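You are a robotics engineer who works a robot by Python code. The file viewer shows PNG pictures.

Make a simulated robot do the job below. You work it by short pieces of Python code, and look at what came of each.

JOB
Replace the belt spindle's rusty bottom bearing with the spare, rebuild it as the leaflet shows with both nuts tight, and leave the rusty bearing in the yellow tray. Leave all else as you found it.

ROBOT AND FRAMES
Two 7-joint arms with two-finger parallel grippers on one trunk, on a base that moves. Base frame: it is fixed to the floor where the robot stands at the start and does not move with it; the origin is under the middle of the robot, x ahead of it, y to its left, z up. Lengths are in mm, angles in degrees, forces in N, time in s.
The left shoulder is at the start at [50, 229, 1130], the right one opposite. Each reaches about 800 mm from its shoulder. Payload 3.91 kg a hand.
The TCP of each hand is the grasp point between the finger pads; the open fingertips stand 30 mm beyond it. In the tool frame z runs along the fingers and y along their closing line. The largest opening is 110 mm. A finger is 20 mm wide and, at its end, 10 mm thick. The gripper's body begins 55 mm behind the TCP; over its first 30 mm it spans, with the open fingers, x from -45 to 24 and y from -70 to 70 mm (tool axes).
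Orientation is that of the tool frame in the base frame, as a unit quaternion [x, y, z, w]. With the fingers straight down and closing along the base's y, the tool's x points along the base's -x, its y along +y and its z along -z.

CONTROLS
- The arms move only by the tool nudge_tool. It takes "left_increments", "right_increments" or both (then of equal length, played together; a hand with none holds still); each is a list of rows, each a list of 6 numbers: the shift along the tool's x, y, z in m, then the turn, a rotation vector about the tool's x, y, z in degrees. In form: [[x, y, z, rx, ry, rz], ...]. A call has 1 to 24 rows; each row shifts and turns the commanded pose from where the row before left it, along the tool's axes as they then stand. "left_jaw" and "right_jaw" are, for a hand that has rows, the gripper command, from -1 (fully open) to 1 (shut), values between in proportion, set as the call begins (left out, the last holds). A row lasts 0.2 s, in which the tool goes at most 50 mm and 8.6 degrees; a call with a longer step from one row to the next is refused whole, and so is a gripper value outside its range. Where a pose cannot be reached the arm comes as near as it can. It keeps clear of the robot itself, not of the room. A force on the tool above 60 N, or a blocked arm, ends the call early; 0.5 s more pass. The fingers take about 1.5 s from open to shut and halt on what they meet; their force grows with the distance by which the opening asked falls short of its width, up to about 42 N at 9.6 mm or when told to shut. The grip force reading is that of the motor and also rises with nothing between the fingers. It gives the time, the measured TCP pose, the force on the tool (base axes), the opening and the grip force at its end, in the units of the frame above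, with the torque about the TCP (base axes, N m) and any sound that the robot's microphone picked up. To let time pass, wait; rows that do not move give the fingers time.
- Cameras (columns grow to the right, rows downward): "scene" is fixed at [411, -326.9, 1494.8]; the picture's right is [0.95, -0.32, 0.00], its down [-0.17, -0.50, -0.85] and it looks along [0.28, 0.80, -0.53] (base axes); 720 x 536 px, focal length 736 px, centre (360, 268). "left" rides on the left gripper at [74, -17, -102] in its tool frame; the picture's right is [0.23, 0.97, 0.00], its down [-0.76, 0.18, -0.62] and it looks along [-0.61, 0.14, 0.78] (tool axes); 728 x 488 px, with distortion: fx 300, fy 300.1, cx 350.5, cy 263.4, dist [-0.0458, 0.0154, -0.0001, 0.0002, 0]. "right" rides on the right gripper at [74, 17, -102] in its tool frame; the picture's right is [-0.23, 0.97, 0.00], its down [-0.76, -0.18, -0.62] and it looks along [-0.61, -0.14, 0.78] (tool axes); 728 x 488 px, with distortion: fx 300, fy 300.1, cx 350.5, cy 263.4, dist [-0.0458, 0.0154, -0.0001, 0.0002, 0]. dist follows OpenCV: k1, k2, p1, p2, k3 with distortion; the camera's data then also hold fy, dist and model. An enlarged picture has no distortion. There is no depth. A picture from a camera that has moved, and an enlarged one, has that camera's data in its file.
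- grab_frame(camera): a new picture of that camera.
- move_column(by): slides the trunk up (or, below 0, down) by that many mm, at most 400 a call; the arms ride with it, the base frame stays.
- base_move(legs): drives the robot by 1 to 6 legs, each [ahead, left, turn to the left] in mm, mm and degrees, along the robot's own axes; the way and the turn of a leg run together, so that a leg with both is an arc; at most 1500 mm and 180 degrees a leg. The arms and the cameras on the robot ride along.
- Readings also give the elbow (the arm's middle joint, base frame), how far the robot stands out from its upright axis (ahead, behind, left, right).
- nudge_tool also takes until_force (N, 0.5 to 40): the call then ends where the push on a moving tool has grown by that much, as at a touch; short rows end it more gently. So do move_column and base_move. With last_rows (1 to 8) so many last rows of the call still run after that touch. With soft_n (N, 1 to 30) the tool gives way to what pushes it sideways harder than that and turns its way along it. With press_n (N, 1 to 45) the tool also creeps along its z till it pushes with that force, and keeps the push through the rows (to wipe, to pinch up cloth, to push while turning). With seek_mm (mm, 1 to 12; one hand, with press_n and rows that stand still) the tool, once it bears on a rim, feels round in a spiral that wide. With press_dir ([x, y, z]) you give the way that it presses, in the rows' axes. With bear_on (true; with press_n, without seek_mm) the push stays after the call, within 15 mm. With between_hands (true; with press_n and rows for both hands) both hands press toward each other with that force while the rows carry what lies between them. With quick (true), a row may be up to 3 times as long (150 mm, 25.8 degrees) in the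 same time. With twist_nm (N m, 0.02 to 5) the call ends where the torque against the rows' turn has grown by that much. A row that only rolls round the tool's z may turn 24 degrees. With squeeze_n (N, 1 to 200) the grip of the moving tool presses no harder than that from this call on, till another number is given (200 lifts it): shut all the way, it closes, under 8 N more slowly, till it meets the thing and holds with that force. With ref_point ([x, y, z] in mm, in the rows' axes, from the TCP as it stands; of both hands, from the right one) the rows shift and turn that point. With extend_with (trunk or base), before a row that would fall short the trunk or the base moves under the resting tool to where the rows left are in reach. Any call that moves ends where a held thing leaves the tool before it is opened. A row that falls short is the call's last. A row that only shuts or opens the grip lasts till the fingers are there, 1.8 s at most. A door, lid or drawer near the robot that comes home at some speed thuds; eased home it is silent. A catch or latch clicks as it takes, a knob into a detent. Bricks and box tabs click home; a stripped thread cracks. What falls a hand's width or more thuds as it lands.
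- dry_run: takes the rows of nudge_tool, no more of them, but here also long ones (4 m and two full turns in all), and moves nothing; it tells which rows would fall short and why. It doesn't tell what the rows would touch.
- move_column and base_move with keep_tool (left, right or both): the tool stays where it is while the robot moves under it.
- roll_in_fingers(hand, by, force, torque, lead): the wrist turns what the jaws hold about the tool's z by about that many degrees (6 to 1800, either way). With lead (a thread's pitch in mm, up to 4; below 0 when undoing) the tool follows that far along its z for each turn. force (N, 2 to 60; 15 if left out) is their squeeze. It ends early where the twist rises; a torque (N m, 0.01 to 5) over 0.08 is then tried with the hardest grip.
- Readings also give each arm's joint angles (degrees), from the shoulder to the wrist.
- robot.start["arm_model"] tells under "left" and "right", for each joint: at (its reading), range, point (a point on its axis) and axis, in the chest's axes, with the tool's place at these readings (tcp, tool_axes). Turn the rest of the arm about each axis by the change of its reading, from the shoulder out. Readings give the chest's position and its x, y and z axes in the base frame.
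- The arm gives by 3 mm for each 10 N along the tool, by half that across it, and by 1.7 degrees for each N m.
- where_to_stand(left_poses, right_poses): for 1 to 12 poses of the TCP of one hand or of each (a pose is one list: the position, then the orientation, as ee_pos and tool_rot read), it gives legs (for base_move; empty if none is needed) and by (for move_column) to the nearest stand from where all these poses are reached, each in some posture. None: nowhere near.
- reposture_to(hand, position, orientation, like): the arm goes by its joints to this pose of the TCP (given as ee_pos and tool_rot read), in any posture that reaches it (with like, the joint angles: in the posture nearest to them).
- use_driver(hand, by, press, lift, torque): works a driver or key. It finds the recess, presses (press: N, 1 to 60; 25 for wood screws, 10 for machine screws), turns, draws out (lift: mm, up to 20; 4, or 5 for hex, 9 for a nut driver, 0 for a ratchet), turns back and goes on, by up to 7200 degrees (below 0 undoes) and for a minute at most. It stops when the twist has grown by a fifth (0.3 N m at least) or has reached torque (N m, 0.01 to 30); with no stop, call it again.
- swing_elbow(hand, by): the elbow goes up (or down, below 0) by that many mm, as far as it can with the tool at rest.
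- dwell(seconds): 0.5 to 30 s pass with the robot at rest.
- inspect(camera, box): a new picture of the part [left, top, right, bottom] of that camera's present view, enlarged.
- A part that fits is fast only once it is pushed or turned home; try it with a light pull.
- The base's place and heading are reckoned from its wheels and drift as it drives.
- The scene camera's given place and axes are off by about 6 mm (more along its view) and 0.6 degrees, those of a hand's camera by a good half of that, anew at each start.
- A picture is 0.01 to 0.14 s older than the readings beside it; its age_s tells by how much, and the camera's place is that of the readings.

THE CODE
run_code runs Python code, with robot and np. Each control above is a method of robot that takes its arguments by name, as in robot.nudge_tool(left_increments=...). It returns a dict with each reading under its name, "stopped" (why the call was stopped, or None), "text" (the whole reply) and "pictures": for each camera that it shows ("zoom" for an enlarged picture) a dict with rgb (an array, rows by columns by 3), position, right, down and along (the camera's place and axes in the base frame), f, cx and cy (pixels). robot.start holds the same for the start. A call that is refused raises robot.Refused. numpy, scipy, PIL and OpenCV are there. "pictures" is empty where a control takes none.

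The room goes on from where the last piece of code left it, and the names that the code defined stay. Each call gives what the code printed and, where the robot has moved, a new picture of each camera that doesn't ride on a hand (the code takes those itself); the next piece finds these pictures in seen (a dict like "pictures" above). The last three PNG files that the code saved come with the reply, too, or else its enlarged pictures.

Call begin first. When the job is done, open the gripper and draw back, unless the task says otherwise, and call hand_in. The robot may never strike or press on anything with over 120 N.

Request:
begin()

```text
The code runs in /workdir/runs/start0.
t: 0.0
left_ee_pos: [295.6, 417.3, 1076.2]
left_tool_rot: [0.0, 1.0, 0.0, 0.0]
left_ft_force: [-0.1, -0.5, 0.0]
left_ft_torque: [-0.02, 0.04, 0.02]
left_gripper_width: 109.9
left_grip_force: 0.1
left_joint angles: [89.5, -17.7, 61.6, 120.2, 75.3, 114.4, 74.4]
left_elbow: [350.6, 152.8, 1138.5]
right_ee_pos: [352.7, 19.4, 1099.2]
right_tool_rot: [0.0, 1.0, 0.0, 0.0]
right_ft_force: [-0.3, 0.4, 0.1]
right_ft_torque: [0.0, 0.0, 0.0]
right_gripper_width: 110.0
right_grip_force: 0.1
right_joint angles: [107.6, 12.3, -79.1, 100.4, -70.1, 100.6, -88.3]
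right_elbow: [343.5, -273.9, 1225.4]
trunk travel left (down, up): [-350.0, 153.0]
robot x, y, heading: [-0.3, 2.8, 0.3]
stands out: [410.0, 295.0, 488.0, 329.0]
chest position: [0.2, -0.2, 1130.5]
chest axes: [[1.0, 0.0, 0.0], [0.0, 1.0, 0.0], [0.0, 0.0, 1.0]]
at 0 s; pictures: scene
```

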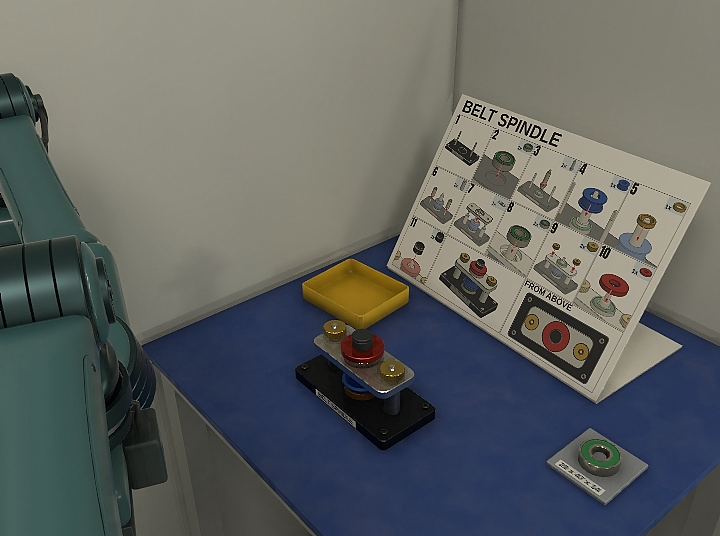

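```python
from PIL import Image
import cv2, json
print(robot.start.keys())
print(robot.start['arm_model'])
def save(p,name):
    Image.fromarray(p['rgb']).save(name)
r=robot.inspect(camera='scene',box=[380,85,720,400]); save(r['pictures']['zoom'],'a.png')
print({k:v for k,v in r['pictures']['zoom'].items() if k!='rgb'}, r['pictures']['zoom']['rgb'].shape)
r=robot.inspect(camera='scene',box=[285,305,445,455]); save(r['pictures']['zoom'],'b.png')
r=robot.grab_frame(camera='right'); save(r['pictures']['right'],'c.png')
print(r['text'])
```

```text
dict_keys(['stopped', 'text', 't', 'left_ee_pos', 'left_tool_rot', 'left_ft_force', 'left_ft_torque', 'left_gripper_width', 'left_grip_force', 'left_joint angles', 'left_elbow', 'right_ee_pos', 'right_tool_rot', 'right_ft_force', 'right_ft_torque', 'right_gripper_width', 'right_grip_force', 'right_joint angles', 'right_elbow', 'trunk travel left (down, up)', 'robot x, y, heading', 'stands out', 'chest position', 'chest axes', 'pictures', 'arm_model'])
{'left': {'at': [89.48, -17.71, 61.58, 120.23, 75.31, 114.43, 74.42], 'range': [[-66.0, 170.0], [-23.0, 147.0], [-147.0, 147.0], [2.0, 144.0], [-164.0, 164.0], [-115.0, 115.0], [-172.0, 172.0]], 'point': [[50.0, 164.6, 0.0], [50.0, 229.0, 0.0], [138.6, 200.7, -0.8], [350.7, 151.5, 6.8], [346.4, 238.8, 51.1], [296.5, 417.7, 135.5], [296.5, 417.7, 80.5]], 'axis': [[0.0, -1.0, 0.0], [0.009, 0.0, 1.0], [-0.9526, 0.3042, 0.0086], [-0.1368, -0.4534, 0.8807], [0.2447, -0.877, -0.4135], [-0.9632, -0.2688, 0.0], [0.0, 0.0, 1.0]], 'slides': [False, False, False, False, False, False, False], 'tcp': [296.5, 417.7, -54.5], 'tool_axes': [[-1.0, -0.0001, 0.0], [-0.0001, 1.0, 0.0], [0.0, 0.0, -1.0]]}, 'right': {'at': [107.59, 12.29, -79.12, 100.44, -70.08, 100.64, -88.27], 'range': [[-66.0, 170.0],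 [-23.0, 147.0], [-147.0, 147.0], [2.0, 144.0], [-164.0, 164.0], [-115.0, 115.0], [-172.0, 172.0]], 'point': [[50.0, -164.6, 0.0], [50.0, -229.0, 0.0], [136.6, -248.8, 27.5], [341.6, -275.8, 96.4], [357.6, -182.2, 120.9], [351.7, 18.2, 158.8], [351.7, 18.2, 103.8]], 'axis': [[0.0, -1.0, 0.0], [0.3022, 0.0, -0.9533], [0.9314, -0.2128, 0.2952], [-0.335, -0.1844, 0.924], [-0.0289, 0.9822, 0.1856], [-0.9996, -0.0295, 0.0003], [-0.0004, 0.001, -1.0]], 'slides': [False, False, False, False, False, False, False], 'tcp': [351.7, 18.4, -31.2], 'tool_axes': [[-1.0, 0.0008, 0.0004], [0.0008, 1.0, 0.001], [-0.0004, 0.001, -1.0]]}}
{'position': array([ 411. , -326.9, 1494.8]), 'right': array([ 0.9458, -0.3248,  0.    ]), 'down': array([-0.1719, -0.5005, -0.8485]), 'along': array([ 0.2756,  0.8025, -0.5292]), 'f': 1252.9, 'cx': 107.4, 'cy': 311.4, 'age_s': 0.105} (536, 720, 3)
taken
at 0 s; pictures: a.png, b.png, c.png
```

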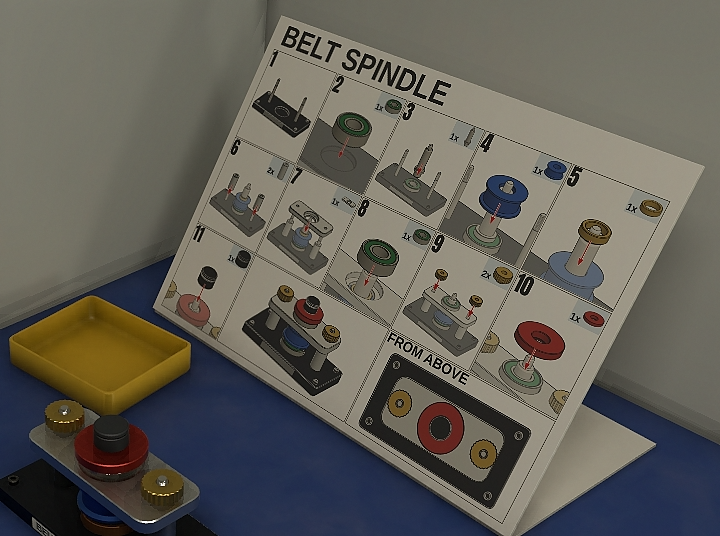

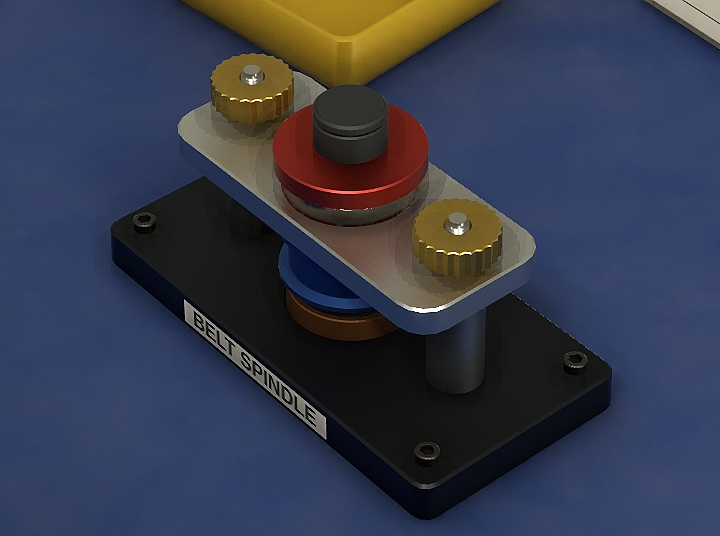

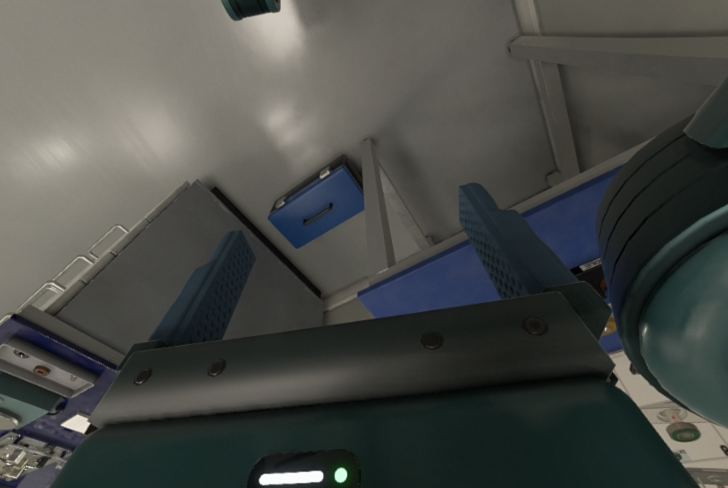

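```python
r=robot.inspect(camera='scene',box=[430,105,570,225]); save(r['pictures']['zoom'],'a.png')
r=robot.inspect(camera='scene',box=[550,150,700,275]); save(r['pictures']['zoom'],'b.png')
r=robot.inspect(camera='scene',box=[390,165,545,290]); save(r['pictures']['zoom'],'c.png')
```

```text
at 0 s; pictures: a.png, b.png, c.png
```

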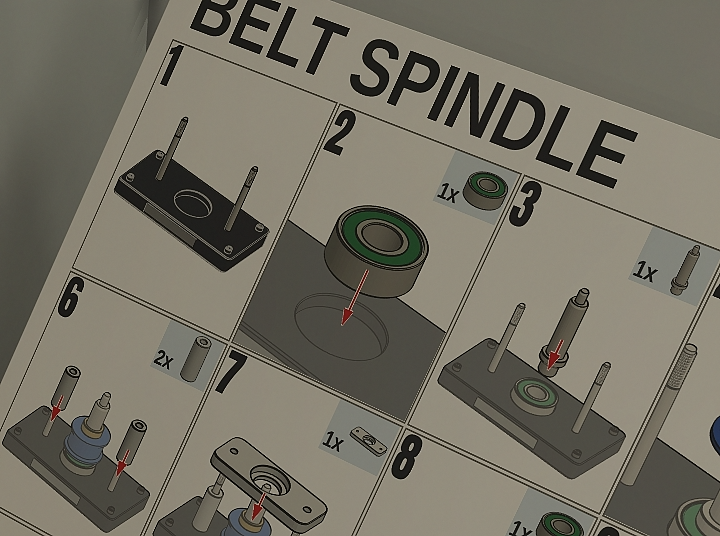

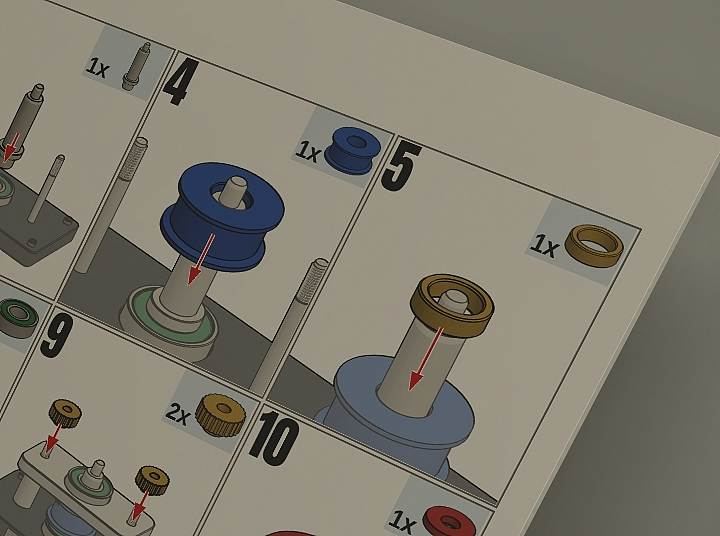

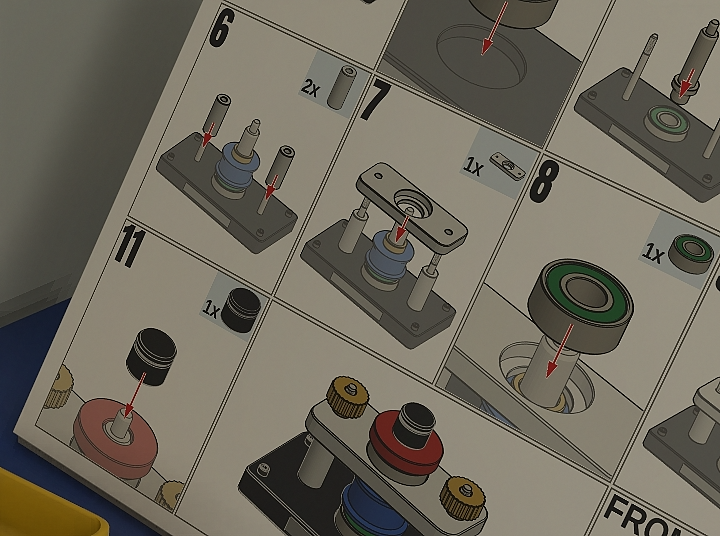

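```python
r=robot.inspect(camera='scene',box=[520,215,665,335]); save(r['pictures']['zoom'],'a.png')
r=robot.inspect(camera='scene',box=[420,230,620,395]); save(r['pictures']['zoom'],'b.png')
r=robot.inspect(camera='scene',box=[535,415,660,510]); save(r['pictures']['zoom'],'c.png')
```

```text
at 0 s; pictures: a.png, b.png, c.png
```

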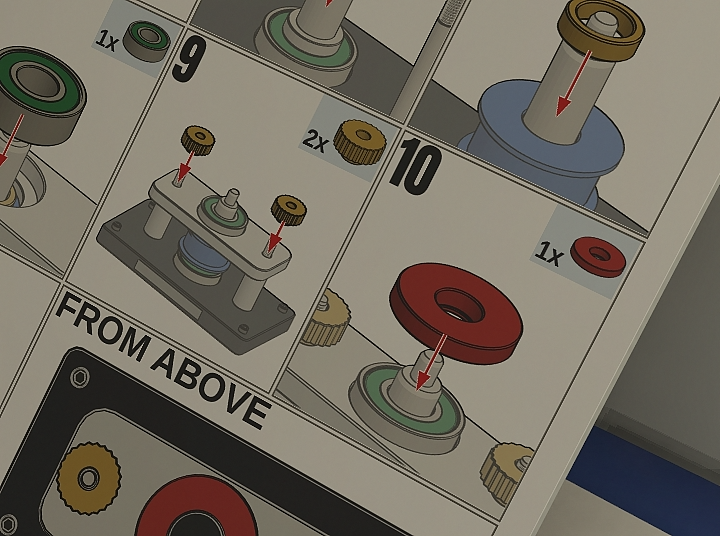

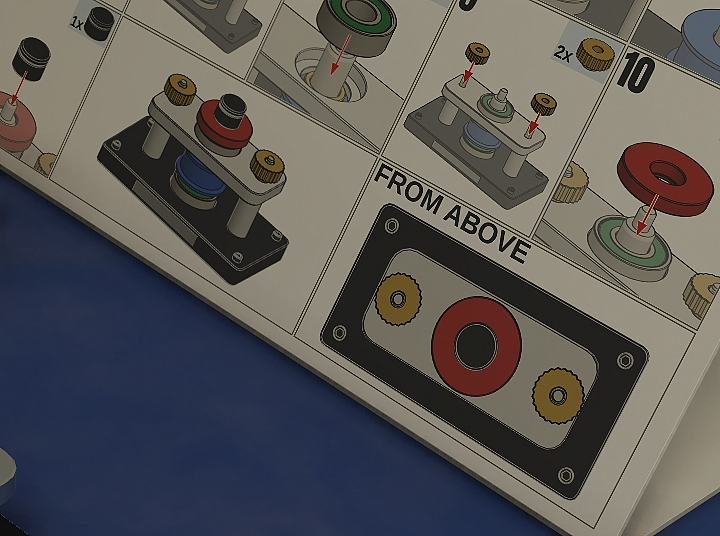

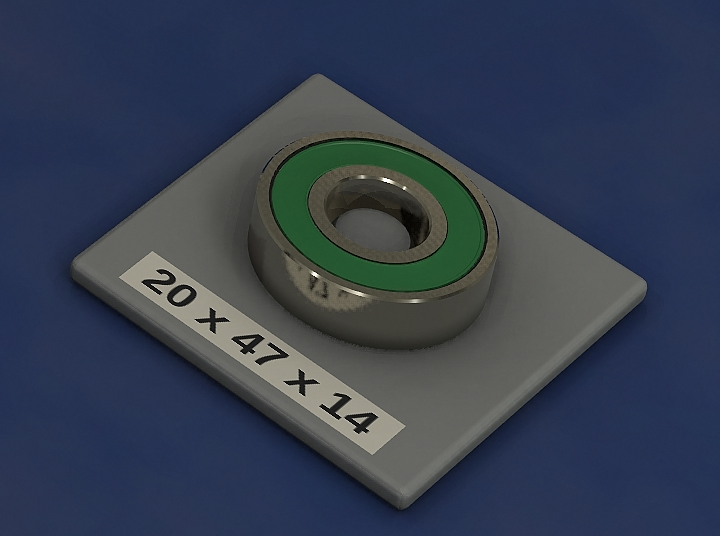

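```python
from scipy.spatial.transform import Rotation as Rot
np.set_printoptions(precision=2,suppress=True,linewidth=150)
S0=robot.start['pictures']['scene']
def ray(p,u,v):
    if 'dist' in p and p.get('dist') is not None:
        K=np.array([[p['f'],0,p['cx']],[0,p.get('fy',p['f']),p['cy']],[0,0,1]])
        x,y=cv2.undistortPoints(np.array([[[u,v]]],float),K,np.array(p['dist'],float))[0,0]
    else:
        x=(u-p['cx'])/p['f']; y=(v-p['cy'])/p['f']
    return np.array(p['along'])+x*np.array(p['right'])+y*np.array(p['down'])
def onz(p,u,v,z):
    d=ray(p,u,v); o=np.array(p['position']); return o+d*(z-o[2])/d[2]
def proj(p,X):
    X=np.atleast_2d(X)-np.array(p['position'])
    c=np.stack([X@p['right'],X@p['down'],X@p['along']],1)
    if 'dist' in p and p.get('dist') is not None:
        K=np.array([[p['f'],0,p['cx']],[0,p.get('fy',p['f']),p['cy']],[0,0,1]])
        return cv2.projectPoints(c,np.zeros(3),np.zeros(3),K,np.array(p['dist'],float))[0][:,0]
    return np.stack([p['cx']+p['f']*c[:,0]/c[:,2],p['cy']+p['f']*c[:,1]/c[:,2]],1)
for z in (800,850,900):
    print(z,[onz(S0,*uv,z) for uv in [(384,449),(296,376),(435,417),(600,470),(356,300),(143,345),(598,403),(388,268)]])
r=robot.grab_frame(camera='left'); save(r['pictures']['left'],'a.png')
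print({k:v for k,v in r['pictures']['left'].items() if k!='rgb'}); print(r.keys())
```

```text
800 [array([659.78, 303.01, 800.  ]), array([589.76, 478.09, 800.  ]), array([745.22, 335.41, 800.  ]), array([900.41, 183.11, 800.  ]), array([733.79, 633.55, 800.  ]), array([387.25, 624.21, 800.  ]), array([968.85, 287.72, 800.  ]), array([820.06, 710.51, 800.  ])]
850 [array([641.88, 257.68, 850.  ]), array([576.9 , 420.16, 850.  ]), array([721.17, 287.75, 850.  ]), array([865.19, 146.41, 850.  ]), array([710.56, 564.44, 850.  ]), array([388.96, 555.76, 850.  ]), array([928.71, 243.49, 850.  ]), array([790.63, 635.85, 850.  ])]
900 [array([623.98, 212.35, 900.  ]), array([564.03, 362.23, 900.  ]), array([697.11, 240.09, 900.  ]), array([829.97, 109.7 , 900.  ]), array([687.34, 495.32, 900.  ]), array([390.67, 487.32, 900.  ]), array([888.56, 199.26, 900.  ]), array([761.19, 561.2 , 900.  ])]
{'position': array([ 223.4,  400.8, 1177.2]), 'right': array([-0.23,  0.97, -0.  ]), 'down': array([0.76, 0.18, 0.62]), 'along': array([ 0.61,  0.14, -0.78]), 'f': 300.0, 'cx': 350.5, 'cy': 263.4, 'fy': 300.1, 'dist': array([-0.05,  0.02, -0.  ,  0.  ,  0.  ]), 'model': 'radial', 'age_s': 0.109}
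dict_keys(['stopped', 'text', 'taken', 'pictures'])
at 0 s; pictures: a.png
```

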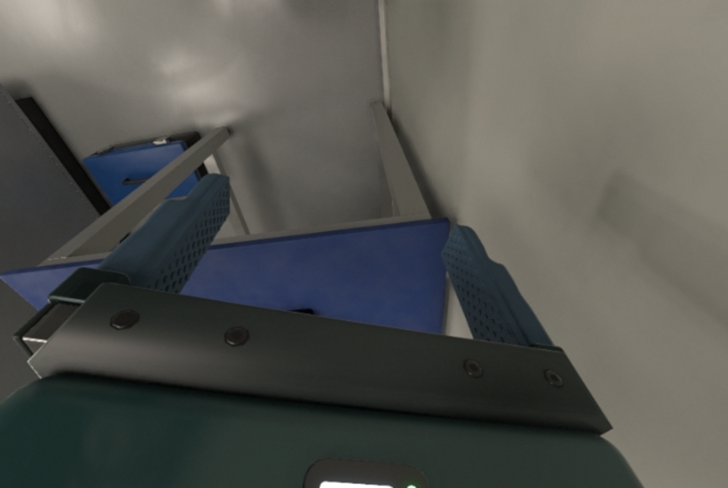

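```python
def tri(obs):
    A=np.zeros((3,3)); b=np.zeros(3)
    for p,u,v in obs:
        d=ray(p,u,v); d/=np.linalg.norm(d); M=np.eye(3)-np.outer(d,d); A+=M; b+=M@np.array(p['position'])
    X=np.linalg.solve(A,b)
    res=[np.linalg.norm(np.cross(X-p['position'],ray(p,u,v)/np.linalg.norm(ray(p,u,v)))) for p,u,v in obs]
    return X,np.array(res)
L0=r['pictures']['left']
print(tri([(S0,143,345),(L0,451,218)]))
for uv in [(451,218),(0,274),(200,246),(445,330)]: print(onz(L0,*uv,850))
ST={'last':robot.start}
def upd(r):
    if 'left_ee_pos' in r: ST['last']=r
    return r
def pose(h='left'):
    r=ST['last']; return np.array(r[h+'_ee_pos'],float),Rot.from_quat(r[h+'_tool_rot'])
def Rdown(yaw=0,tilt=0):
    # fingers down, yaw about base z; tilt>0: fingers lean toward hand's forward (-tool x)
    return Rot.from_euler('z',yaw,degrees=True)*Rot.from_euler('y',-tilt,degrees=True)*Rot.from_quat([0,1,0,0])
def mkrows(p0,R0,p1,R1,step=40,astep=8,n=None):
    p0=np.array(p0,float);p1=np.array(p1,float)
    rv=(R0.inv()*R1).as_rotvec()
    if n is None: n=max(1,int(np.ceil(np.linalg.norm(p1-p0)/step)),int(np.ceil(np.degrees(np.linalg.norm(rv))/astep)))
    rows=[];R=R0
    for i in range(n):
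        d=R.inv().apply((p1-p0)/n)/1000
        rows.append([float(x) for x in list(d)+list(np.degrees(rv/n))]); R=R*Rot.from_rotvec(rv/n)
    return rows
def brief(r,h='left'):
    print('t',r.get('t'),'stop',r.get('stopped'),'p',r[h+'_ee_pos'],'eul',np.round((Rot.from_quat(r[h+'_tool_rot'])*Rot.from_quat([0,1,0,0]).inv()).as_euler('xyz',degrees=True),1),'F',r[h+'_ft_force'],'T',r[h+'_ft_torque'],'w',r[h+'_gripper_width'],'g',r[h+'_grip_force'])
p0,R0=pose()
rows=mkrows(p0,R0,[600,340,1100],Rdown())
print(robot.dry_run(left_increments=rows)['text'])
print(robot.where_to_stand(left_poses=[[650,350,870,0,1,0,0],[650,350,1100,0,1,0,0],[865,146,860,0,1,0,0],[710,564,870,0,1,0,0]])['text'])
```

```text
(array([387.16, 574.71, 834.59]), array([1.82, 1.82]))
[378.08 565.67 850.  ]
[616.72 -44.41 850.  ]
[494.69 255.43 850.  ]
[582.18 650.   850.  ]
left hand would fall short: row 1, 2, 3, 4, 5, 6, 7, 8 (row 1: the arm would meet the other arm; short by 37.0 mm and 0.0 degrees; another posture of the arm reaches the last pose; with extend_with the robot looks for a place from which the rows are in reach)
legs: [[225.0, 75.0, 0.0], [0.0, 0.0, -30.0]]
by: 0.0
at 0 s; pictures: scene
```

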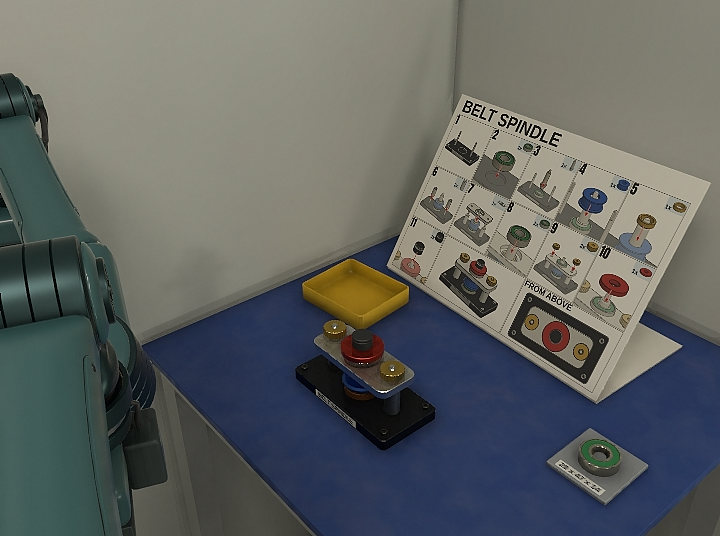

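```python
R0p=robot.grab_frame(camera='right')['pictures']['right']
for n,uv in dict(cab=(197,181),cab2=(325,297),cab3=(150,215),case=(348,156),case2=(272,207),leg=(368,140),leg2=(555,176),wall1=(517,0),wall2=(545,150),rob=(250,18)).items(): print(n,onz(R0p,*uv,0))
for n,uv in dict(leg=(225,130),leg2=(378,103),wall=(379,0),wall2=(385,90)).items(): print('L',n,onz(L0,*uv,0))
for n,uv in dict(c=(358,292),e=(590,180)).items(): print(n,onz(R0p,*uv,835))
for uv in [(384,449),(296,376),(435,417),(600,470),(356,300),(143,345),(598,403),(388,268),(313,535),(640,535),(719,465),(719,340),(400,236)]: print(uv,onz(S0,*uv,835))
im=Image.fromarray(R0p['rgb']).resize((1456,976)); im.save('a.png')
```

```text
cab [ 624.96 -711.76    0.  ]
cab2 [1411.08 -373.06    0.  ]
cab3 [  720.67 -1013.35     0.  ]
case [672. -64.   0.]
case2 [ 815.29 -447.13    0.  ]
leg [628.97  25.95   0.  ]
leg2 [946.2  770.74   0.  ]
wall1 [318.62 553.69   0.  ]
wall2 [821.63 710.93   0.  ]
rob [ 174.73 -263.08    0.  ]
L leg [622.49   9.38   0.  ]
L leg2 [406.61 542.42   0.  ]
L wall [134.42 466.24   0.  ]
L wall2 [361.4  554.51   0.  ]
c [624.13 -31.09 835.  ]
e [497.08 306.57 835.  ]
(384, 449) [647.25 271.28 835.  ]
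(296, 376) [580.76 437.54 835.  ]
(435, 417) [728.38 302.05 835.  ]
(600, 470) [875.75 157.42 835.  ]
(356, 300) [717.53 585.17 835.  ]
(143, 345) [388.45 576.29 835.  ]
(598, 403) [940.75 256.76 835.  ]
(388, 268) [799.46 658.25 835.  ]
(313, 535) [531.54 179.05 835.  ]
(640, 535) [862.7   65.32 835.  ]
(719, 465) [1013.68  118.27  835.  ]
(719, 340) [1186.95  314.6   835.  ]
(400, 236) [859.22 754.09 835.  ]
at 0 s; pictures: a.png
```

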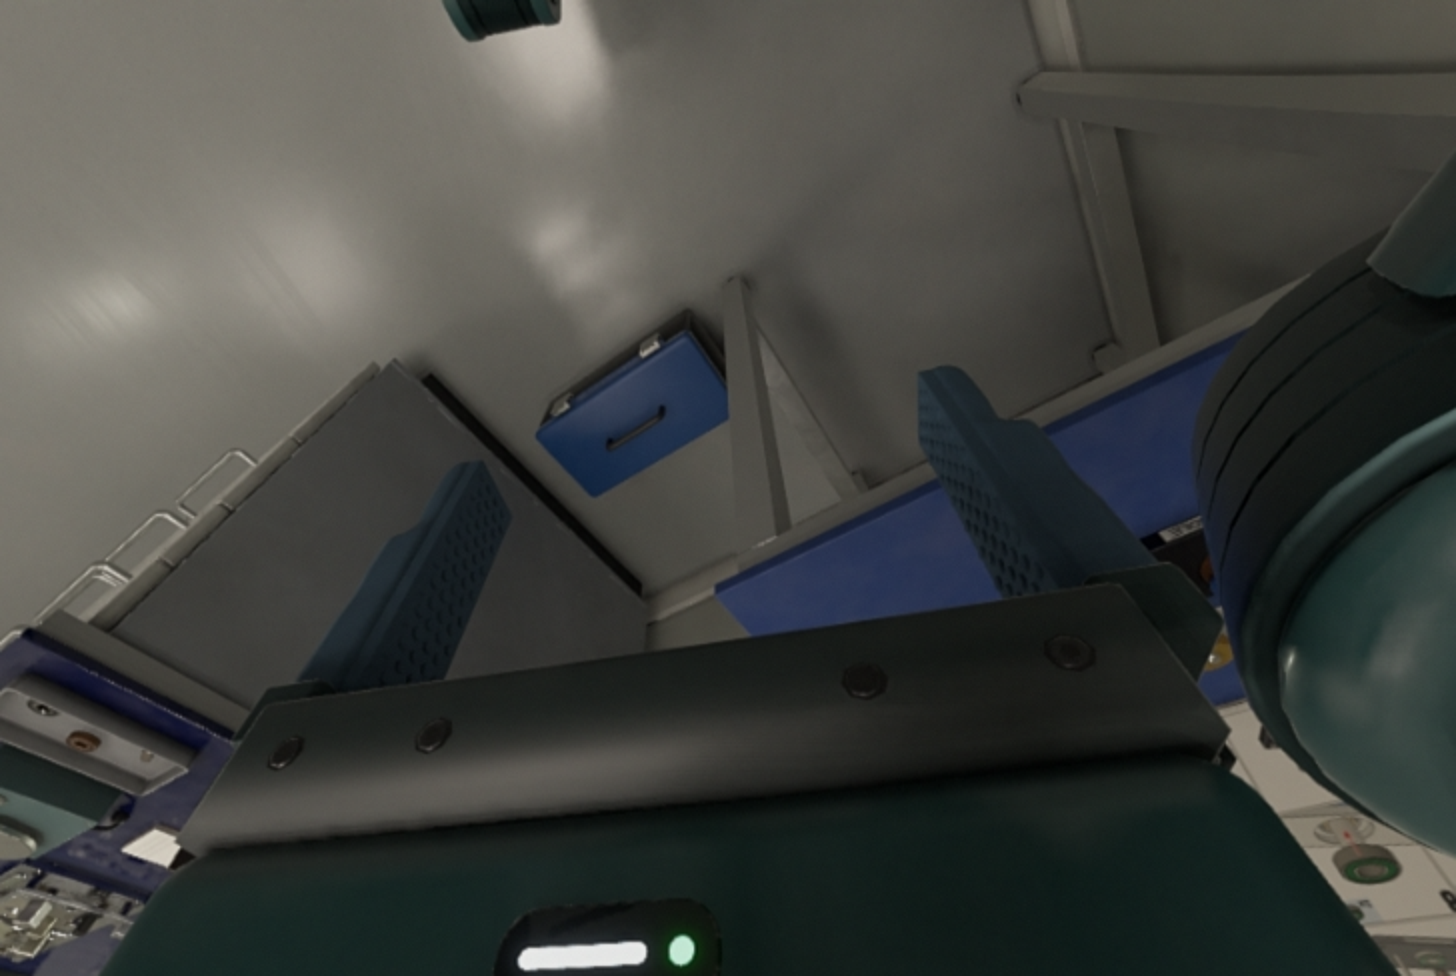

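```python
def go(p,R=None,h='left',step=40,astep=8,jaw=None,show=True,**kw):
    p0,R0=pose(h)
    if R is None: R=R0
    rows=mkrows(p0,R0,p,R,step,astep)
    for i in range(0,len(rows),24):
        a={h+'_increments':rows[i:i+24]}
        if jaw is not None: a[h+'_jaw']=jaw
        r=upd(robot.nudge_tool(**a,**kw))
        if r['stopped']: break
    if show or r['stopped']: brief(r,h)
    return r
def dry(p,R=None,h='left'):
    p0,R0=pose(h)
    if R is None: R=R0
    print(robot.dry_run(**{h+'_increments':mkrows(p0,R0,p,R,60,12)})['text'])
dry([300,-300,1050],Rdown(0),'right')
dry([300,-300,1050],Rdown(-45),'right')
dry([330,-300,1000],Rdown(0),'right')
```

```text
every row is in reach
every row is in reach
every row is in reach
at 0 s; pictures: scene
```

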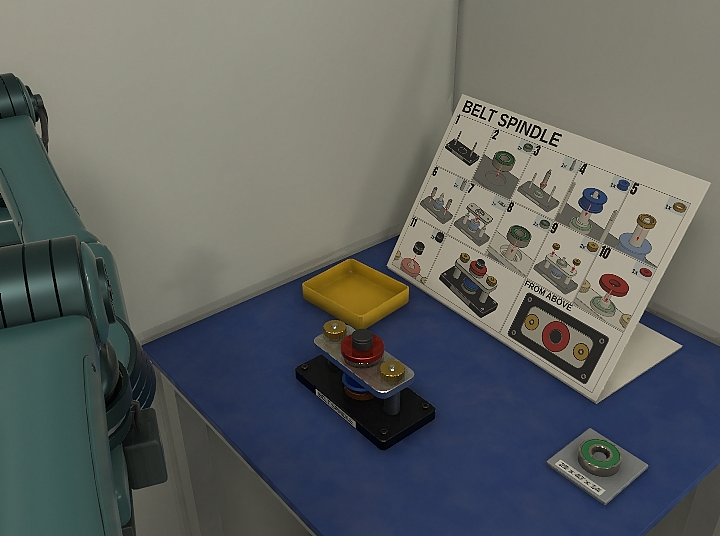

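```python
r=go([330,-280,1020],Rdown(0),'right',step=30)
print(r['text'])
save(robot.grab_frame(camera='right')['pictures']['right'],'a.png')
dry([400,330,1080],Rdown(0))
dry([400,330,1080],Rdown(30))
```

```text
t 2.7 stop None p [328.1, -279.5, 1017.3] eul [0.1 0.  0. ] F [-0.7, 1.3, 0.3] T [0.01, -0.01, 0.01] w 110.0 g 0.0
t: 2.7
left_ee_pos: [295.6, 417.5, 1076.1]
left_tool_rot: [0.0, 1.0, 0.0, 0.0]
left_ft_force: [-0.5, 0.2, 0.2]
left_ft_torque: [-0.02, 0.03, 0.0]
left_gripper_width: 109.9
left_grip_force: 0.2
left_joint angles: [89.3, -17.7, 61.7, 120.4, 75.5, 114.3, 74.4]
left_elbow: [350.6, 152.8, 1138.5]
right_ee_pos: [328.1, -279.5, 1017.3]
right_tool_rot: [0.0, 1.0, 0.001, 0.0]
right_ft_force: [-0.7, 1.3, 0.3]
right_ft_torque: [0.01, -0.01, 0.01]
right_gripper_width: 110.0
right_grip_force: 0.0
right_joint angles: [92.7, 73.3, -76.3, 130.4, -78.5, 101.7, -121.6]
right_elbow: [156.8, -520.2, 1138.6]
right joints allow a turn about the tool's z of: [290.0, -50.0]
trunk travel left (down, up): [-350.0, 153.0]
robot x, y, heading: [-0.3, 2.8, 0.3]
stands out: [410.0, 295.0, 488.0, 584.0]
chest position: [0.4, -0.3, 1132.0]
chest axes: [[1.0, 0.0001, -0.0001], [-0.0001, 1.0, -0.0001], [0.0001, 0.0001, 1.0]]
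left hand would fall short: row 1, 2, 3 (row 1: joint 2, 6 at its end (1 is at the shoulder); short by 4.0 mm and 0.0 degrees; another posture of the arm reaches the last pose; with extend_with the robot looks for a place from which the rows are in reach)
left hand would fall short: row 1, 2, 3 (row 1: joint 2, 6 at its end (1 is at the shoulder); short by 4.0 mm and 1.0 degrees; another posture of the arm reaches the last pose; with extend_with the robot looks for a place from which the rows are in reach)
at 3 s; pictures: scene, a.png
```

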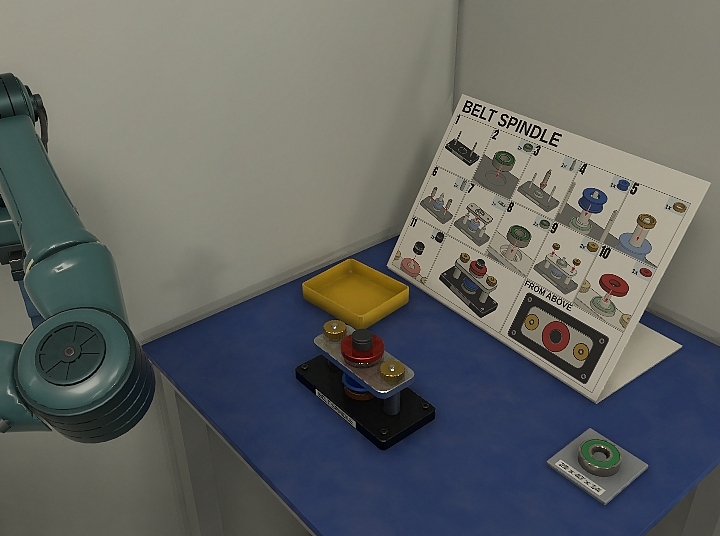

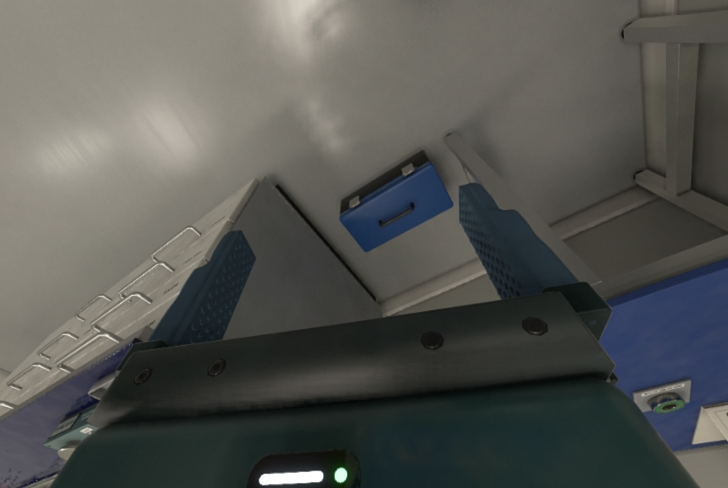

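```python
from scipy.optimize import least_squares
AM=robot.start['arm_model']
def fk(q,h='left'):
    m=AM[h]; R=Rot.identity(); t=np.zeros(3); pts=[]
    for i in range(7):
        p=np.array(m['point'][i]); a=np.array(m['axis'][i]); a=a/np.linalg.norm(a)
        pts.append(R.apply(p)+t)
        Ri=Rot.from_rotvec(a*np.radians(q[i]-m['at'][i]))
        t=R.apply(p-Ri.apply(p))+t; R=R*Ri
    return R.apply(m['tcp'])+t, R*Rot.from_matrix(np.array(m['tool_axes']).T), np.array(pts)
def ik(p,R,q0,base=(0,0,0),cz=1130,h='left',ez=None,w=0.02):
    B=Rot.from_euler('z',base[2],degrees=True); o=np.array([base[0],base[1],cz])
    pc=B.inv().apply(np.array(p)-o); Rc=B.inv()*R
    rg=np.array(AM[h]['range'])
    def f(q):
        P,Q,pts=fk(q,h)
        e=list(P-pc)+list(300*(Q*Rc.inv()).as_rotvec())+list(w*(q-q0))
        if ez is not None: e.append(0.2*(pts[3][2]+cz-ez))
        return e
    s=least_squares(f,np.clip(q0,rg[:,0]+2,rg[:,1]-2),bounds=(rg[:,0]+1,rg[:,1]-1))
    P,Q,pts=fk(s.x,h)
    return s.x,np.linalg.norm(s.fun[:6]),B.apply(pts)+o
wall=lambda P: 387+0.358*P[0]-0.934*P[1]
qo=np.array([80,30,-60,100,-70,100,-100.])
T=dict(sp_lo=(655,365,875),sp_hi=(655,365,1060),spare=(875,157,870),tray=(717,585,880),tray_hi=(717,585,980),lay=(640,150,870),lay_hi=(640,150,1060))
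for base,cz in [((240,0,-10),1250),((240,-30,-20),1250),((200,-40,0),1250)]:
  print(base,cz)
  for n,p in T.items():
    q,e,pts=ik(p,Rdown(21),qo,base,cz,ez=p[2]+190-20 if p[2]>1000 else 1100)
    print(' ',n,np.round(q),round(e,1),'elbow',np.round(pts[3]),'wall',round(wall(pts[3])))
```

```text
(240, 0, -10) 1250
  sp_lo [  -6.   62.   -7.  105. -121.   85. -132.] 0.0 elbow [ 381.  484. 1100.] wall 72
  sp_hi [ 147.   92. -146.  116.  -91.   92. -124.] 0.8 elbow [ 396.  520. 1241.] wall 43
  spare [  57.   20.  -50.   44. -130.   85. -135.] 0.0 elbow [ 597.  264. 1101.] wall 354
  tray [  20.   69.  -25.   57. -106.   76. -171.] 10.6 elbow [ 435.  489. 1146.] wall 86
  tray_hi [  15.   70.   -1.   65. -115.   95. -171.] 7.0 elbow [ 426.  495. 1152.] wall 78
  lay [  42.   51.  -69.  113. -123.   84.  -91.] 0.0 elbow [ 511.  419. 1100.] wall 179
  lay_hi [ 83.  58. -82. 125. -92.  94. -83.] 0.0 elbow [ 549.  436. 1230.] wall 176
(240, -30, -20) 1250
  sp_lo [ 125.  115. -146.  108. -111.   72. -135.] 10.2 elbow [ 380.  468. 1169.] wall 86
  sp_hi [ 100.  112.  -97.  118.  -92.   94. -133.] 0.0 elbow [ 377.  478. 1230.] wall 76
  spare [  48.   42.  -49.   62. -121.   84. -129.] 0.0 elbow [ 609.  290. 1100.] wall 334
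  tray [ 117.   99. -146.   64.  -83.   60. -171.] 32.9 elbow [ 448.  466. 1219.] wall 112
  tray_hi [ 134.  106. -131.   67. -103.   86. -171.] 24.5 elbow [ 428.  466. 1190.] wall 105
  lay [   8.   62.  -35.  121. -127.   85.  -96.] 0.0 elbow [ 492.  409. 1100.] wall 182
  lay_hi [ 66.  80. -65. 134. -92.  94. -86.] 0.0 elbow [ 532.  430. 1230.] wall 176
(200, -40, 0) 1250
  sp_lo [  33.   55.  -41.   84. -118.   85. -142.] 0.0 elbow [ 365.  436. 1100.] wall 111
  sp_hi [  79.   70.  -76.   95.  -94.   94. -134.] 0.0 elbow [ 375.  473. 1230.] wall 80
  spare [  68.   -1.  -19.   11. -163.   74. -154.] 37.0 elbow [ 544.  177. 1150.] wall 417
  tray [  63.   56.  -78.   40.  -96.   69. -171.] 51.1 elbow [ 421.  435. 1169.] wall 132
  tray_hi [  71.   60.  -72.   46. -101.   82. -171.] 40.1 elbow [ 413.  449. 1201.] wall 116
  lay [  51.   41.  -73.   97. -119.   84. -106.] 0.0 elbow [ 447.  377. 1100.] wall 195
  lay_hi [ 84.  47. -83. 108. -93.  94. -98.] 0.0 elbow [ 476.  401. 1230.] wall 183
at 3 s; pictures: none, as the robot has not moved
```

```python
qi=np.array([80,0,60,100,80,100,74.])
for base,cz in [((225,75,-30),1230),((220,50,-40),1230),((200,60,-35),1280)]:
  print(base,cz)
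  for n,p in T.items():
    q,e,pts=ik(p,Rdown(21),qi,base,cz,ez=(cz+p[2]+190)/2-20)
    print(' ',n,np.round(q),round(e,1),'elbow',np.round(pts[3]),'wall',round(wall(pts[3])))
```

```text
(225, 75, -30) 1230
  sp_lo [ 72. -10. 111. 120. 118.  80. 115.] 0.0 elbow [ 618.   73. 1127.] wall 540
  sp_hi [ 88. -10.  84. 129.  88.  96. 111.] 0.0 elbow [ 635.   67. 1220.] wall 552
  spare [ 77. -15. 101.  71.  99.  72. 171.] 11.6 elbow [ 607.   47. 1156.] wall 561
  tray [ 68.  33. 109.  78. 107.  80. 116.] 0.0 elbow [ 673.  294. 1130.] wall 354
  tray_hi [ 79.  33.  96.  85.  99.  89. 113.] 0.0 elbow [ 687.  286. 1180.] wall 366
  lay [104. -22. 146. 120. 106.  44. 132.] 35.3 elbow [ 578.   13. 1284.] wall 582
  lay_hi [ 79. -22.  74. 125.  92. 114. 130.] 127.3 elbow [ 585.   18. 1177.] wall 579
(220, 50, -40) 1230
  sp_lo [ 72.  11. 117. 119. 117.  80. 104.] 0.0 elbow [ 672.   71. 1127.] wall 561
  sp_hi [ 88.  12.  85. 128.  88.  96. 101.] 0.0 elbow [ 689.   68. 1220.] wall 570
  spare [ 71.  -5.  96.  78. 108.  79. 165.] 0.0 elbow [ 626.    1. 1125.] wall 610
  tray [ 59.  52. 119.  69. 106.  80. 114.] 0.0 elbow [ 682.  292. 1130.] wall 358
  tray_hi [ 74.  53. 102.  76.  99.  89. 111.] 0.0 elbow [ 698.  285. 1180.] wall 371
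  lay [ 93. -22. 134. 130. 119.  57. 126.] 7.9 elbow [ 564.  -74. 1231.] wall 658
  lay_hi [ 73. -22.  70. 138.  90. 114. 127.] 45.1 elbow [ 559.  -65. 1151.] wall 648
(200, 60, -35) 1280
  sp_lo [ 67.   2. 117. 110. 121.  75. 115.] 0.0 elbow [ 619.   80. 1152.] wall 534
  sp_hi [ 84.   1.  93. 124.  97.  91. 110.] 0.0 elbow [ 640.   65. 1245.] wall 555
  spare [ 73.  -3. 107.  62.  99.  66. 171.] 11.7 elbow [ 615.   51. 1182.] wall 559
  tray [ 57.  44. 120.  61. 109.  75. 122.] 0.0 elbow [ 643.  306. 1155.] wall 331
  tray_hi [ 71.  43. 105.  73. 103.  84. 117.] 0.0 elbow [ 665.  291. 1205.] wall 353
  lay [ 91. -22. 140. 116. 116.  47. 132.] 7.1 elbow [ 552.  -34. 1270.] wall 617
  lay_hi [ 66. -22.  73. 125. 104. 114. 139.] 78.3 elbow [ 538.  -17. 1164.] wall 595
at 3 s; pictures: none, as the robot has not moved
```

```python
dry([300,-280,1050],Rdown(-60,-35),'right')
dry([300,-280,1050],Rdown(-90,0),'right')
dry([300,-280,1050],Rdown(90,0),'right')
dry([300,-280,1050],Rdown(150,0),'right')
```

```text
every row is in reach
every row is in reach
right hand would fall short: row 6, 7, 8 (row 6: joint 6, 7 at its end (1 is at the shoulder); short by 5.0 mm and 12.0 degrees; another posture of the arm reaches the last pose; with extend_with the robot looks for a place from which the rows are in reach)
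right hand would fall short: row 6, 7, 8, 9, 10, 11, 12, 13 (row 6: joint 6, 7 at its end (1 is at the shoulder); short by 3.0 mm and 15.0 degrees; another posture of the arm reaches the last pose; with extend_with the robot looks for a place from which the rows are in reach)
at 3 s; pictures: scene
```

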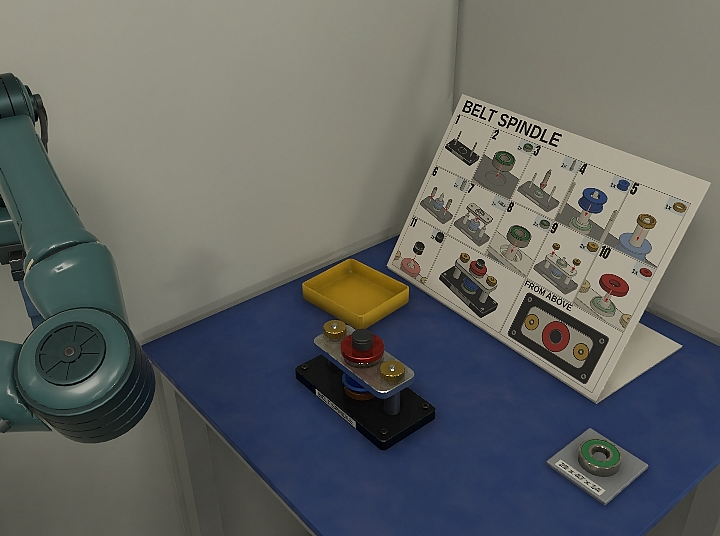

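```python
go([300,-280,1050],Rdown(-50,-40),'right',step=30)
Pb=robot.grab_frame(camera='right')['pictures']['right']; Image.fromarray(Pb['rgb']).resize((1456,976)).save('a.png')
```

```text
t 4.9 stop None p [300.9, -281.8, 1052.7] eul [  0.2  40.1 -49.9] F [0.4, -0.5, 0.0] T [-0.02, -0.01, -0.02] w 110.0 g 0.0
at 5 s; pictures: scene, a.png
```

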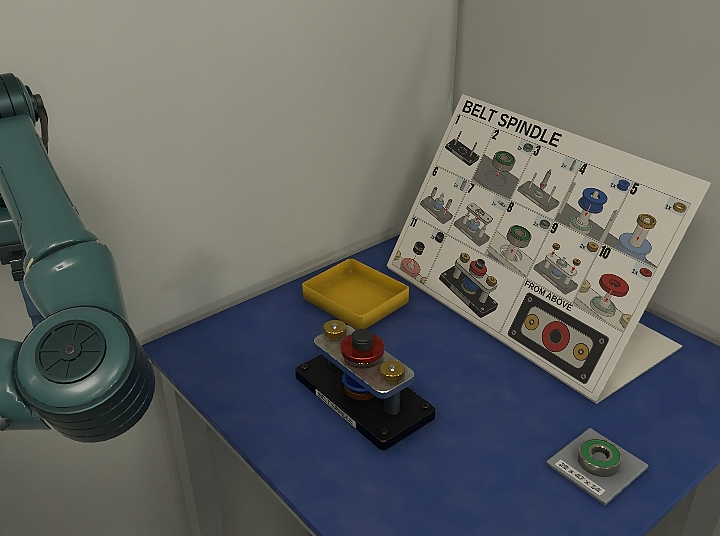

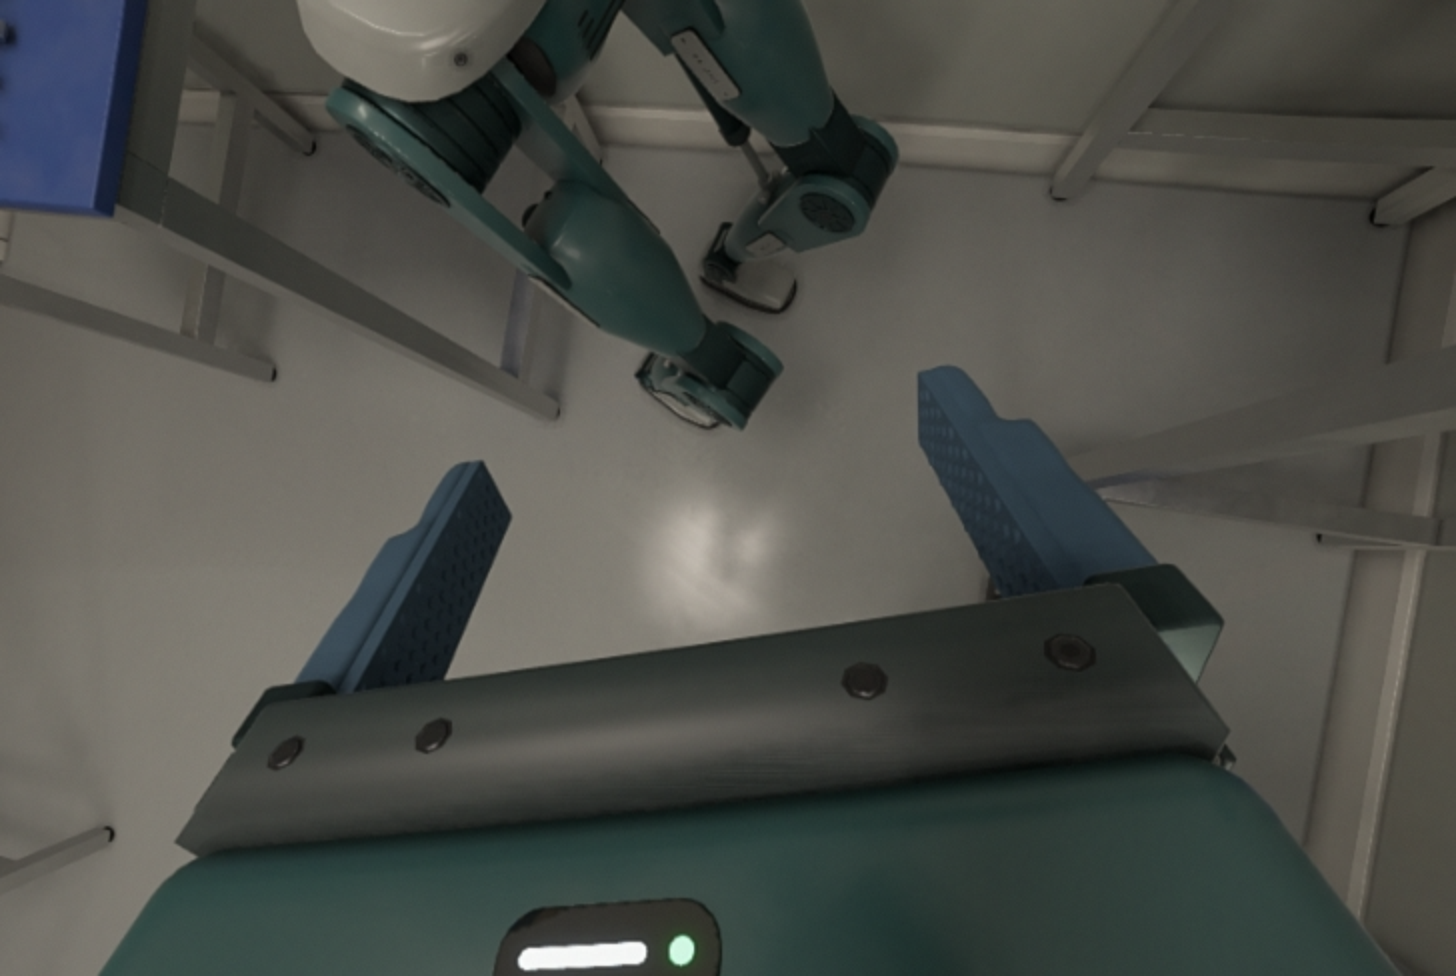

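```python
for n,uv in dict(leg=(557,410),leg2=(275,375),leg3=(313,148),leg4=(600,160),leg5=(110,833),toeL=(795,295),toeR=(715,428),heelR=(640,372),tl=(1055,197),tl2=(1375,222)).items(): print(n,onz(Pb,uv[0]/2,uv[1]/2,0))
for z in (750,835,900): print(z,[onz(Pb,u/2,v/2,z) for u,v in [(97,212),(125,0),(0,205)]])
print(ST['last']['text'])
```

```text
leg [-223.92 -291.36    0.  ]
leg2 [-866.93 -540.22    0.  ]
leg3 [-1051.76   -47.29     0.  ]
leg4 [-408.46  206.16    0.  ]
leg5 [ -719.07 -1702.9      0.  ]
toeL [ 93.28 136.41   0.  ]
toeR [  85.18 -166.97    0.  ]
heelR [-106.68 -141.03    0.  ]
tl [432.48 520.59   0.  ]
tl2 [931.94 712.07   0.  ]
750 [array([-352.41, -331.55,  750.  ]), array([-421.47, -156.17,  750.  ]), array([-451.55, -371.61,  750.  ])]
835 [array([-219.63, -320.63,  835.  ]), array([-275.  , -180.04,  835.  ]), array([-299.11, -352.75,  835.  ])]
900 [array([-118.1 , -312.28,  900.  ]), array([-162.99, -198.29,  900.  ]), array([-182.54, -338.32,  900.  ])]
t: 4.9
left_ee_pos: [295.7, 417.4, 1076.1]
left_tool_rot: [0.0, 1.0, 0.0, 0.0]
left_ft_force: [-0.4, 0.2, 0.8]
left_ft_torque: [-0.04, 0.0, -0.02]
left_gripper_width: 109.9
left_grip_force: 0.2
left_joint angles: [88.7, -17.9, 62.2, 120.8, 76.2, 114.0, 74.5]
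left_elbow: [351.1, 147.1, 1140.7]
right_ee_pos: [300.9, -281.8, 1052.7]
right_tool_rot: [0.397, 0.852, 0.146, -0.31]
right_ft_force: [0.4, -0.5, 0.0]
right_ft_torque: [-0.02, -0.01, -0.02]
right_gripper_width: 110.0
right_grip_force: 0.0
right_joint angles: [88.5, 79.2, -76.5, 114.2, -44.4, 101.4, -86.3]
right_elbow: [127.9, -529.9, 1138.9]
right joints allow a turn about the tool's z of: [260.0, -90.0]
trunk travel left (down, up): [-350.0, 153.0]
robot x, y, heading: [-0.3, 2.8, 0.3]
stands out: [436.0, 295.0, 488.0, 593.0]
chest position: [0.6, 1.0, 1135.8]
chest axes: [[1.0, 0.0, -0.0001], [0.0, 1.0, -0.0001], [0.0001, 0.0001, 1.0]]
at 5 s; pictures: none, as the robot has not moved
```

```python
go([330,-280,1030],Rdown(0),'right',step=30)
r=upd(robot.move_column(by=80)); print(r['stopped'],r['chest position'])
r=upd(robot.base_move(legs=[[190,42,0],[0,0,-40]])); print(r['text'])
save(robot.grab_frame(camera='left')['pictures']['left'],'a.png')
```

```text
t 7.0 stop None p [329.1, -280.1, 1030.5] eul [-0.2  0.2 -0. ] F [0.5, -0.1, 0.8] T [0.0, -0.01, 0.0] w 110.0 g 0.0
None [-1.2, 0.0, 1214.8]
t: 12.1
left_ee_pos: [689.1, 166.5, 1154.3]
left_tool_rot: [0.347, 0.938, 0.0, 0.0]
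left_ft_force: [0.6, -0.4, 0.1]
left_ft_torque: [0.04, -0.03, 0.0]
left_gripper_width: 109.9
left_grip_force: 0.1
left_joint angles: [89.1, -17.9, 62.1, 120.6, 75.9, 114.0, 74.5]
left_elbow: [555.9, -69.7, 1219.9]
right_ee_pos: [259.7, -385.7, 1110.9]
right_tool_rot: [0.348, 0.937, -0.001, -0.003]
right_ft_force: [1.1, 0.5, 0.8]
right_ft_torque: [0.02, 0.0, 0.01]
right_gripper_width: 110.0
right_grip_force: 0.0
right_joint angles: [92.9, 72.0, -74.4, 129.2, -77.3, 103.9, -121.1]
right_elbow: [-21.1, -456.1, 1228.5]
trunk travel left (down, up): [-434.0, 69.0]
robot x, y, heading: [192.7, 41.1, -40.4]
stands out: [409.0, 295.0, 488.0, 582.0]
chest position: [190.8, 41.9, 1214.4]
chest axes: [[0.7591, -0.651, 0.0], [0.651, 0.7591, -0.0002], [0.0002, 0.0002, 1.0]]
at 12 s; pictures: scene, a.png
```

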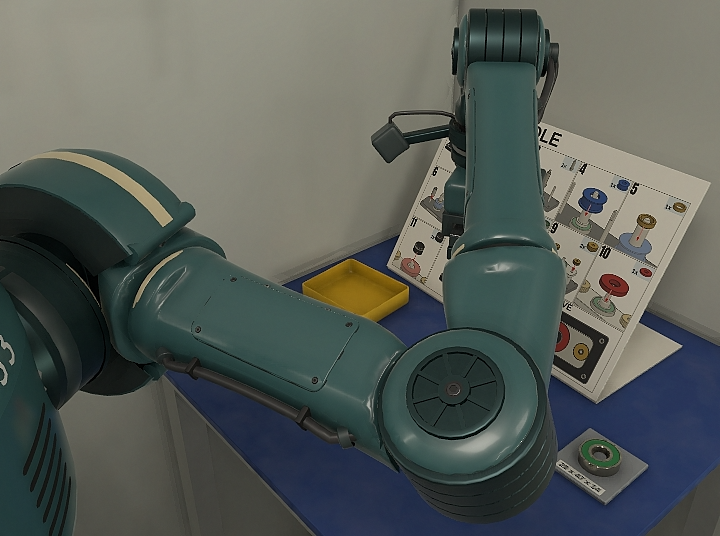

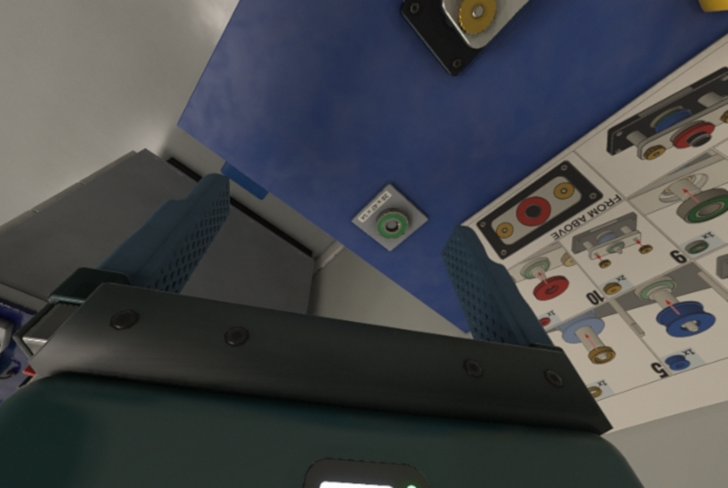

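```python
def snap(name=None,cam='left',box=None):
    if box is None: p=robot.grab_frame(camera=cam)['pictures'][cam]
    else: p=robot.inspect(camera=cam,box=[int(round(b)) for b in box])['pictures']['zoom']
    p['tcp']=pose(cam if cam!='scene' else 'left')
    if name: save(p,name)
    return p
dry([660,360,1080],Rdown(-69))
r=go([660,360,1080],Rdown(-69),step=25)
print(r['left_joint angles'],r['left_elbow'],r['chest position'])
A1=snap('a.png')
c=proj(A1,[655,365,900])[0]; print(c)
A1z=snap('b.png',box=[c[0]-120,max(0,c[1]-100),c[0]+120,c[1]+100]); print(A1z['rgb'].shape,{k:v for k,v in A1z.items() if k!='rgb'})
```

```text
every row is in reach
t 14.4 stop None p [659.9, 360.5, 1079.7] eul [  0.   -0.3 -69.2] F [0.3, -0.6, -0.4] T [0.0, 0.01, 0.02] w 109.9 g 0.1
[98.2, 13.3, 81.6, 120.5, 79.9, 91.6, 16.8] [658.8, 60.6, 1259.2] [191.4, 43.1, 1214.1]
[347.58 126.05]
(485, 728, 3) {'position': array([ 618.1,  424.1, 1181.2]), 'right': array([0.83, 0.56, 0.  ]), 'down': array([ 0.43, -0.65,  0.63]), 'along': array([ 0.35, -0.52, -0.78]), 'f': 704.6, 'cx': 370.1, 'cy': 573.0, 'age_s': 0.102, 'tcp': (array([ 659.9,  360.5, 1079.7]), Rotation.from_matrix(array([[-0.35,  0.93,  0.  ],
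                            [ 0.93,  0.35, -0.  ],
                            [-0.  ,  0.  , -1.  ]])))}
at 14 s; pictures: scene, a.png, b.png
```

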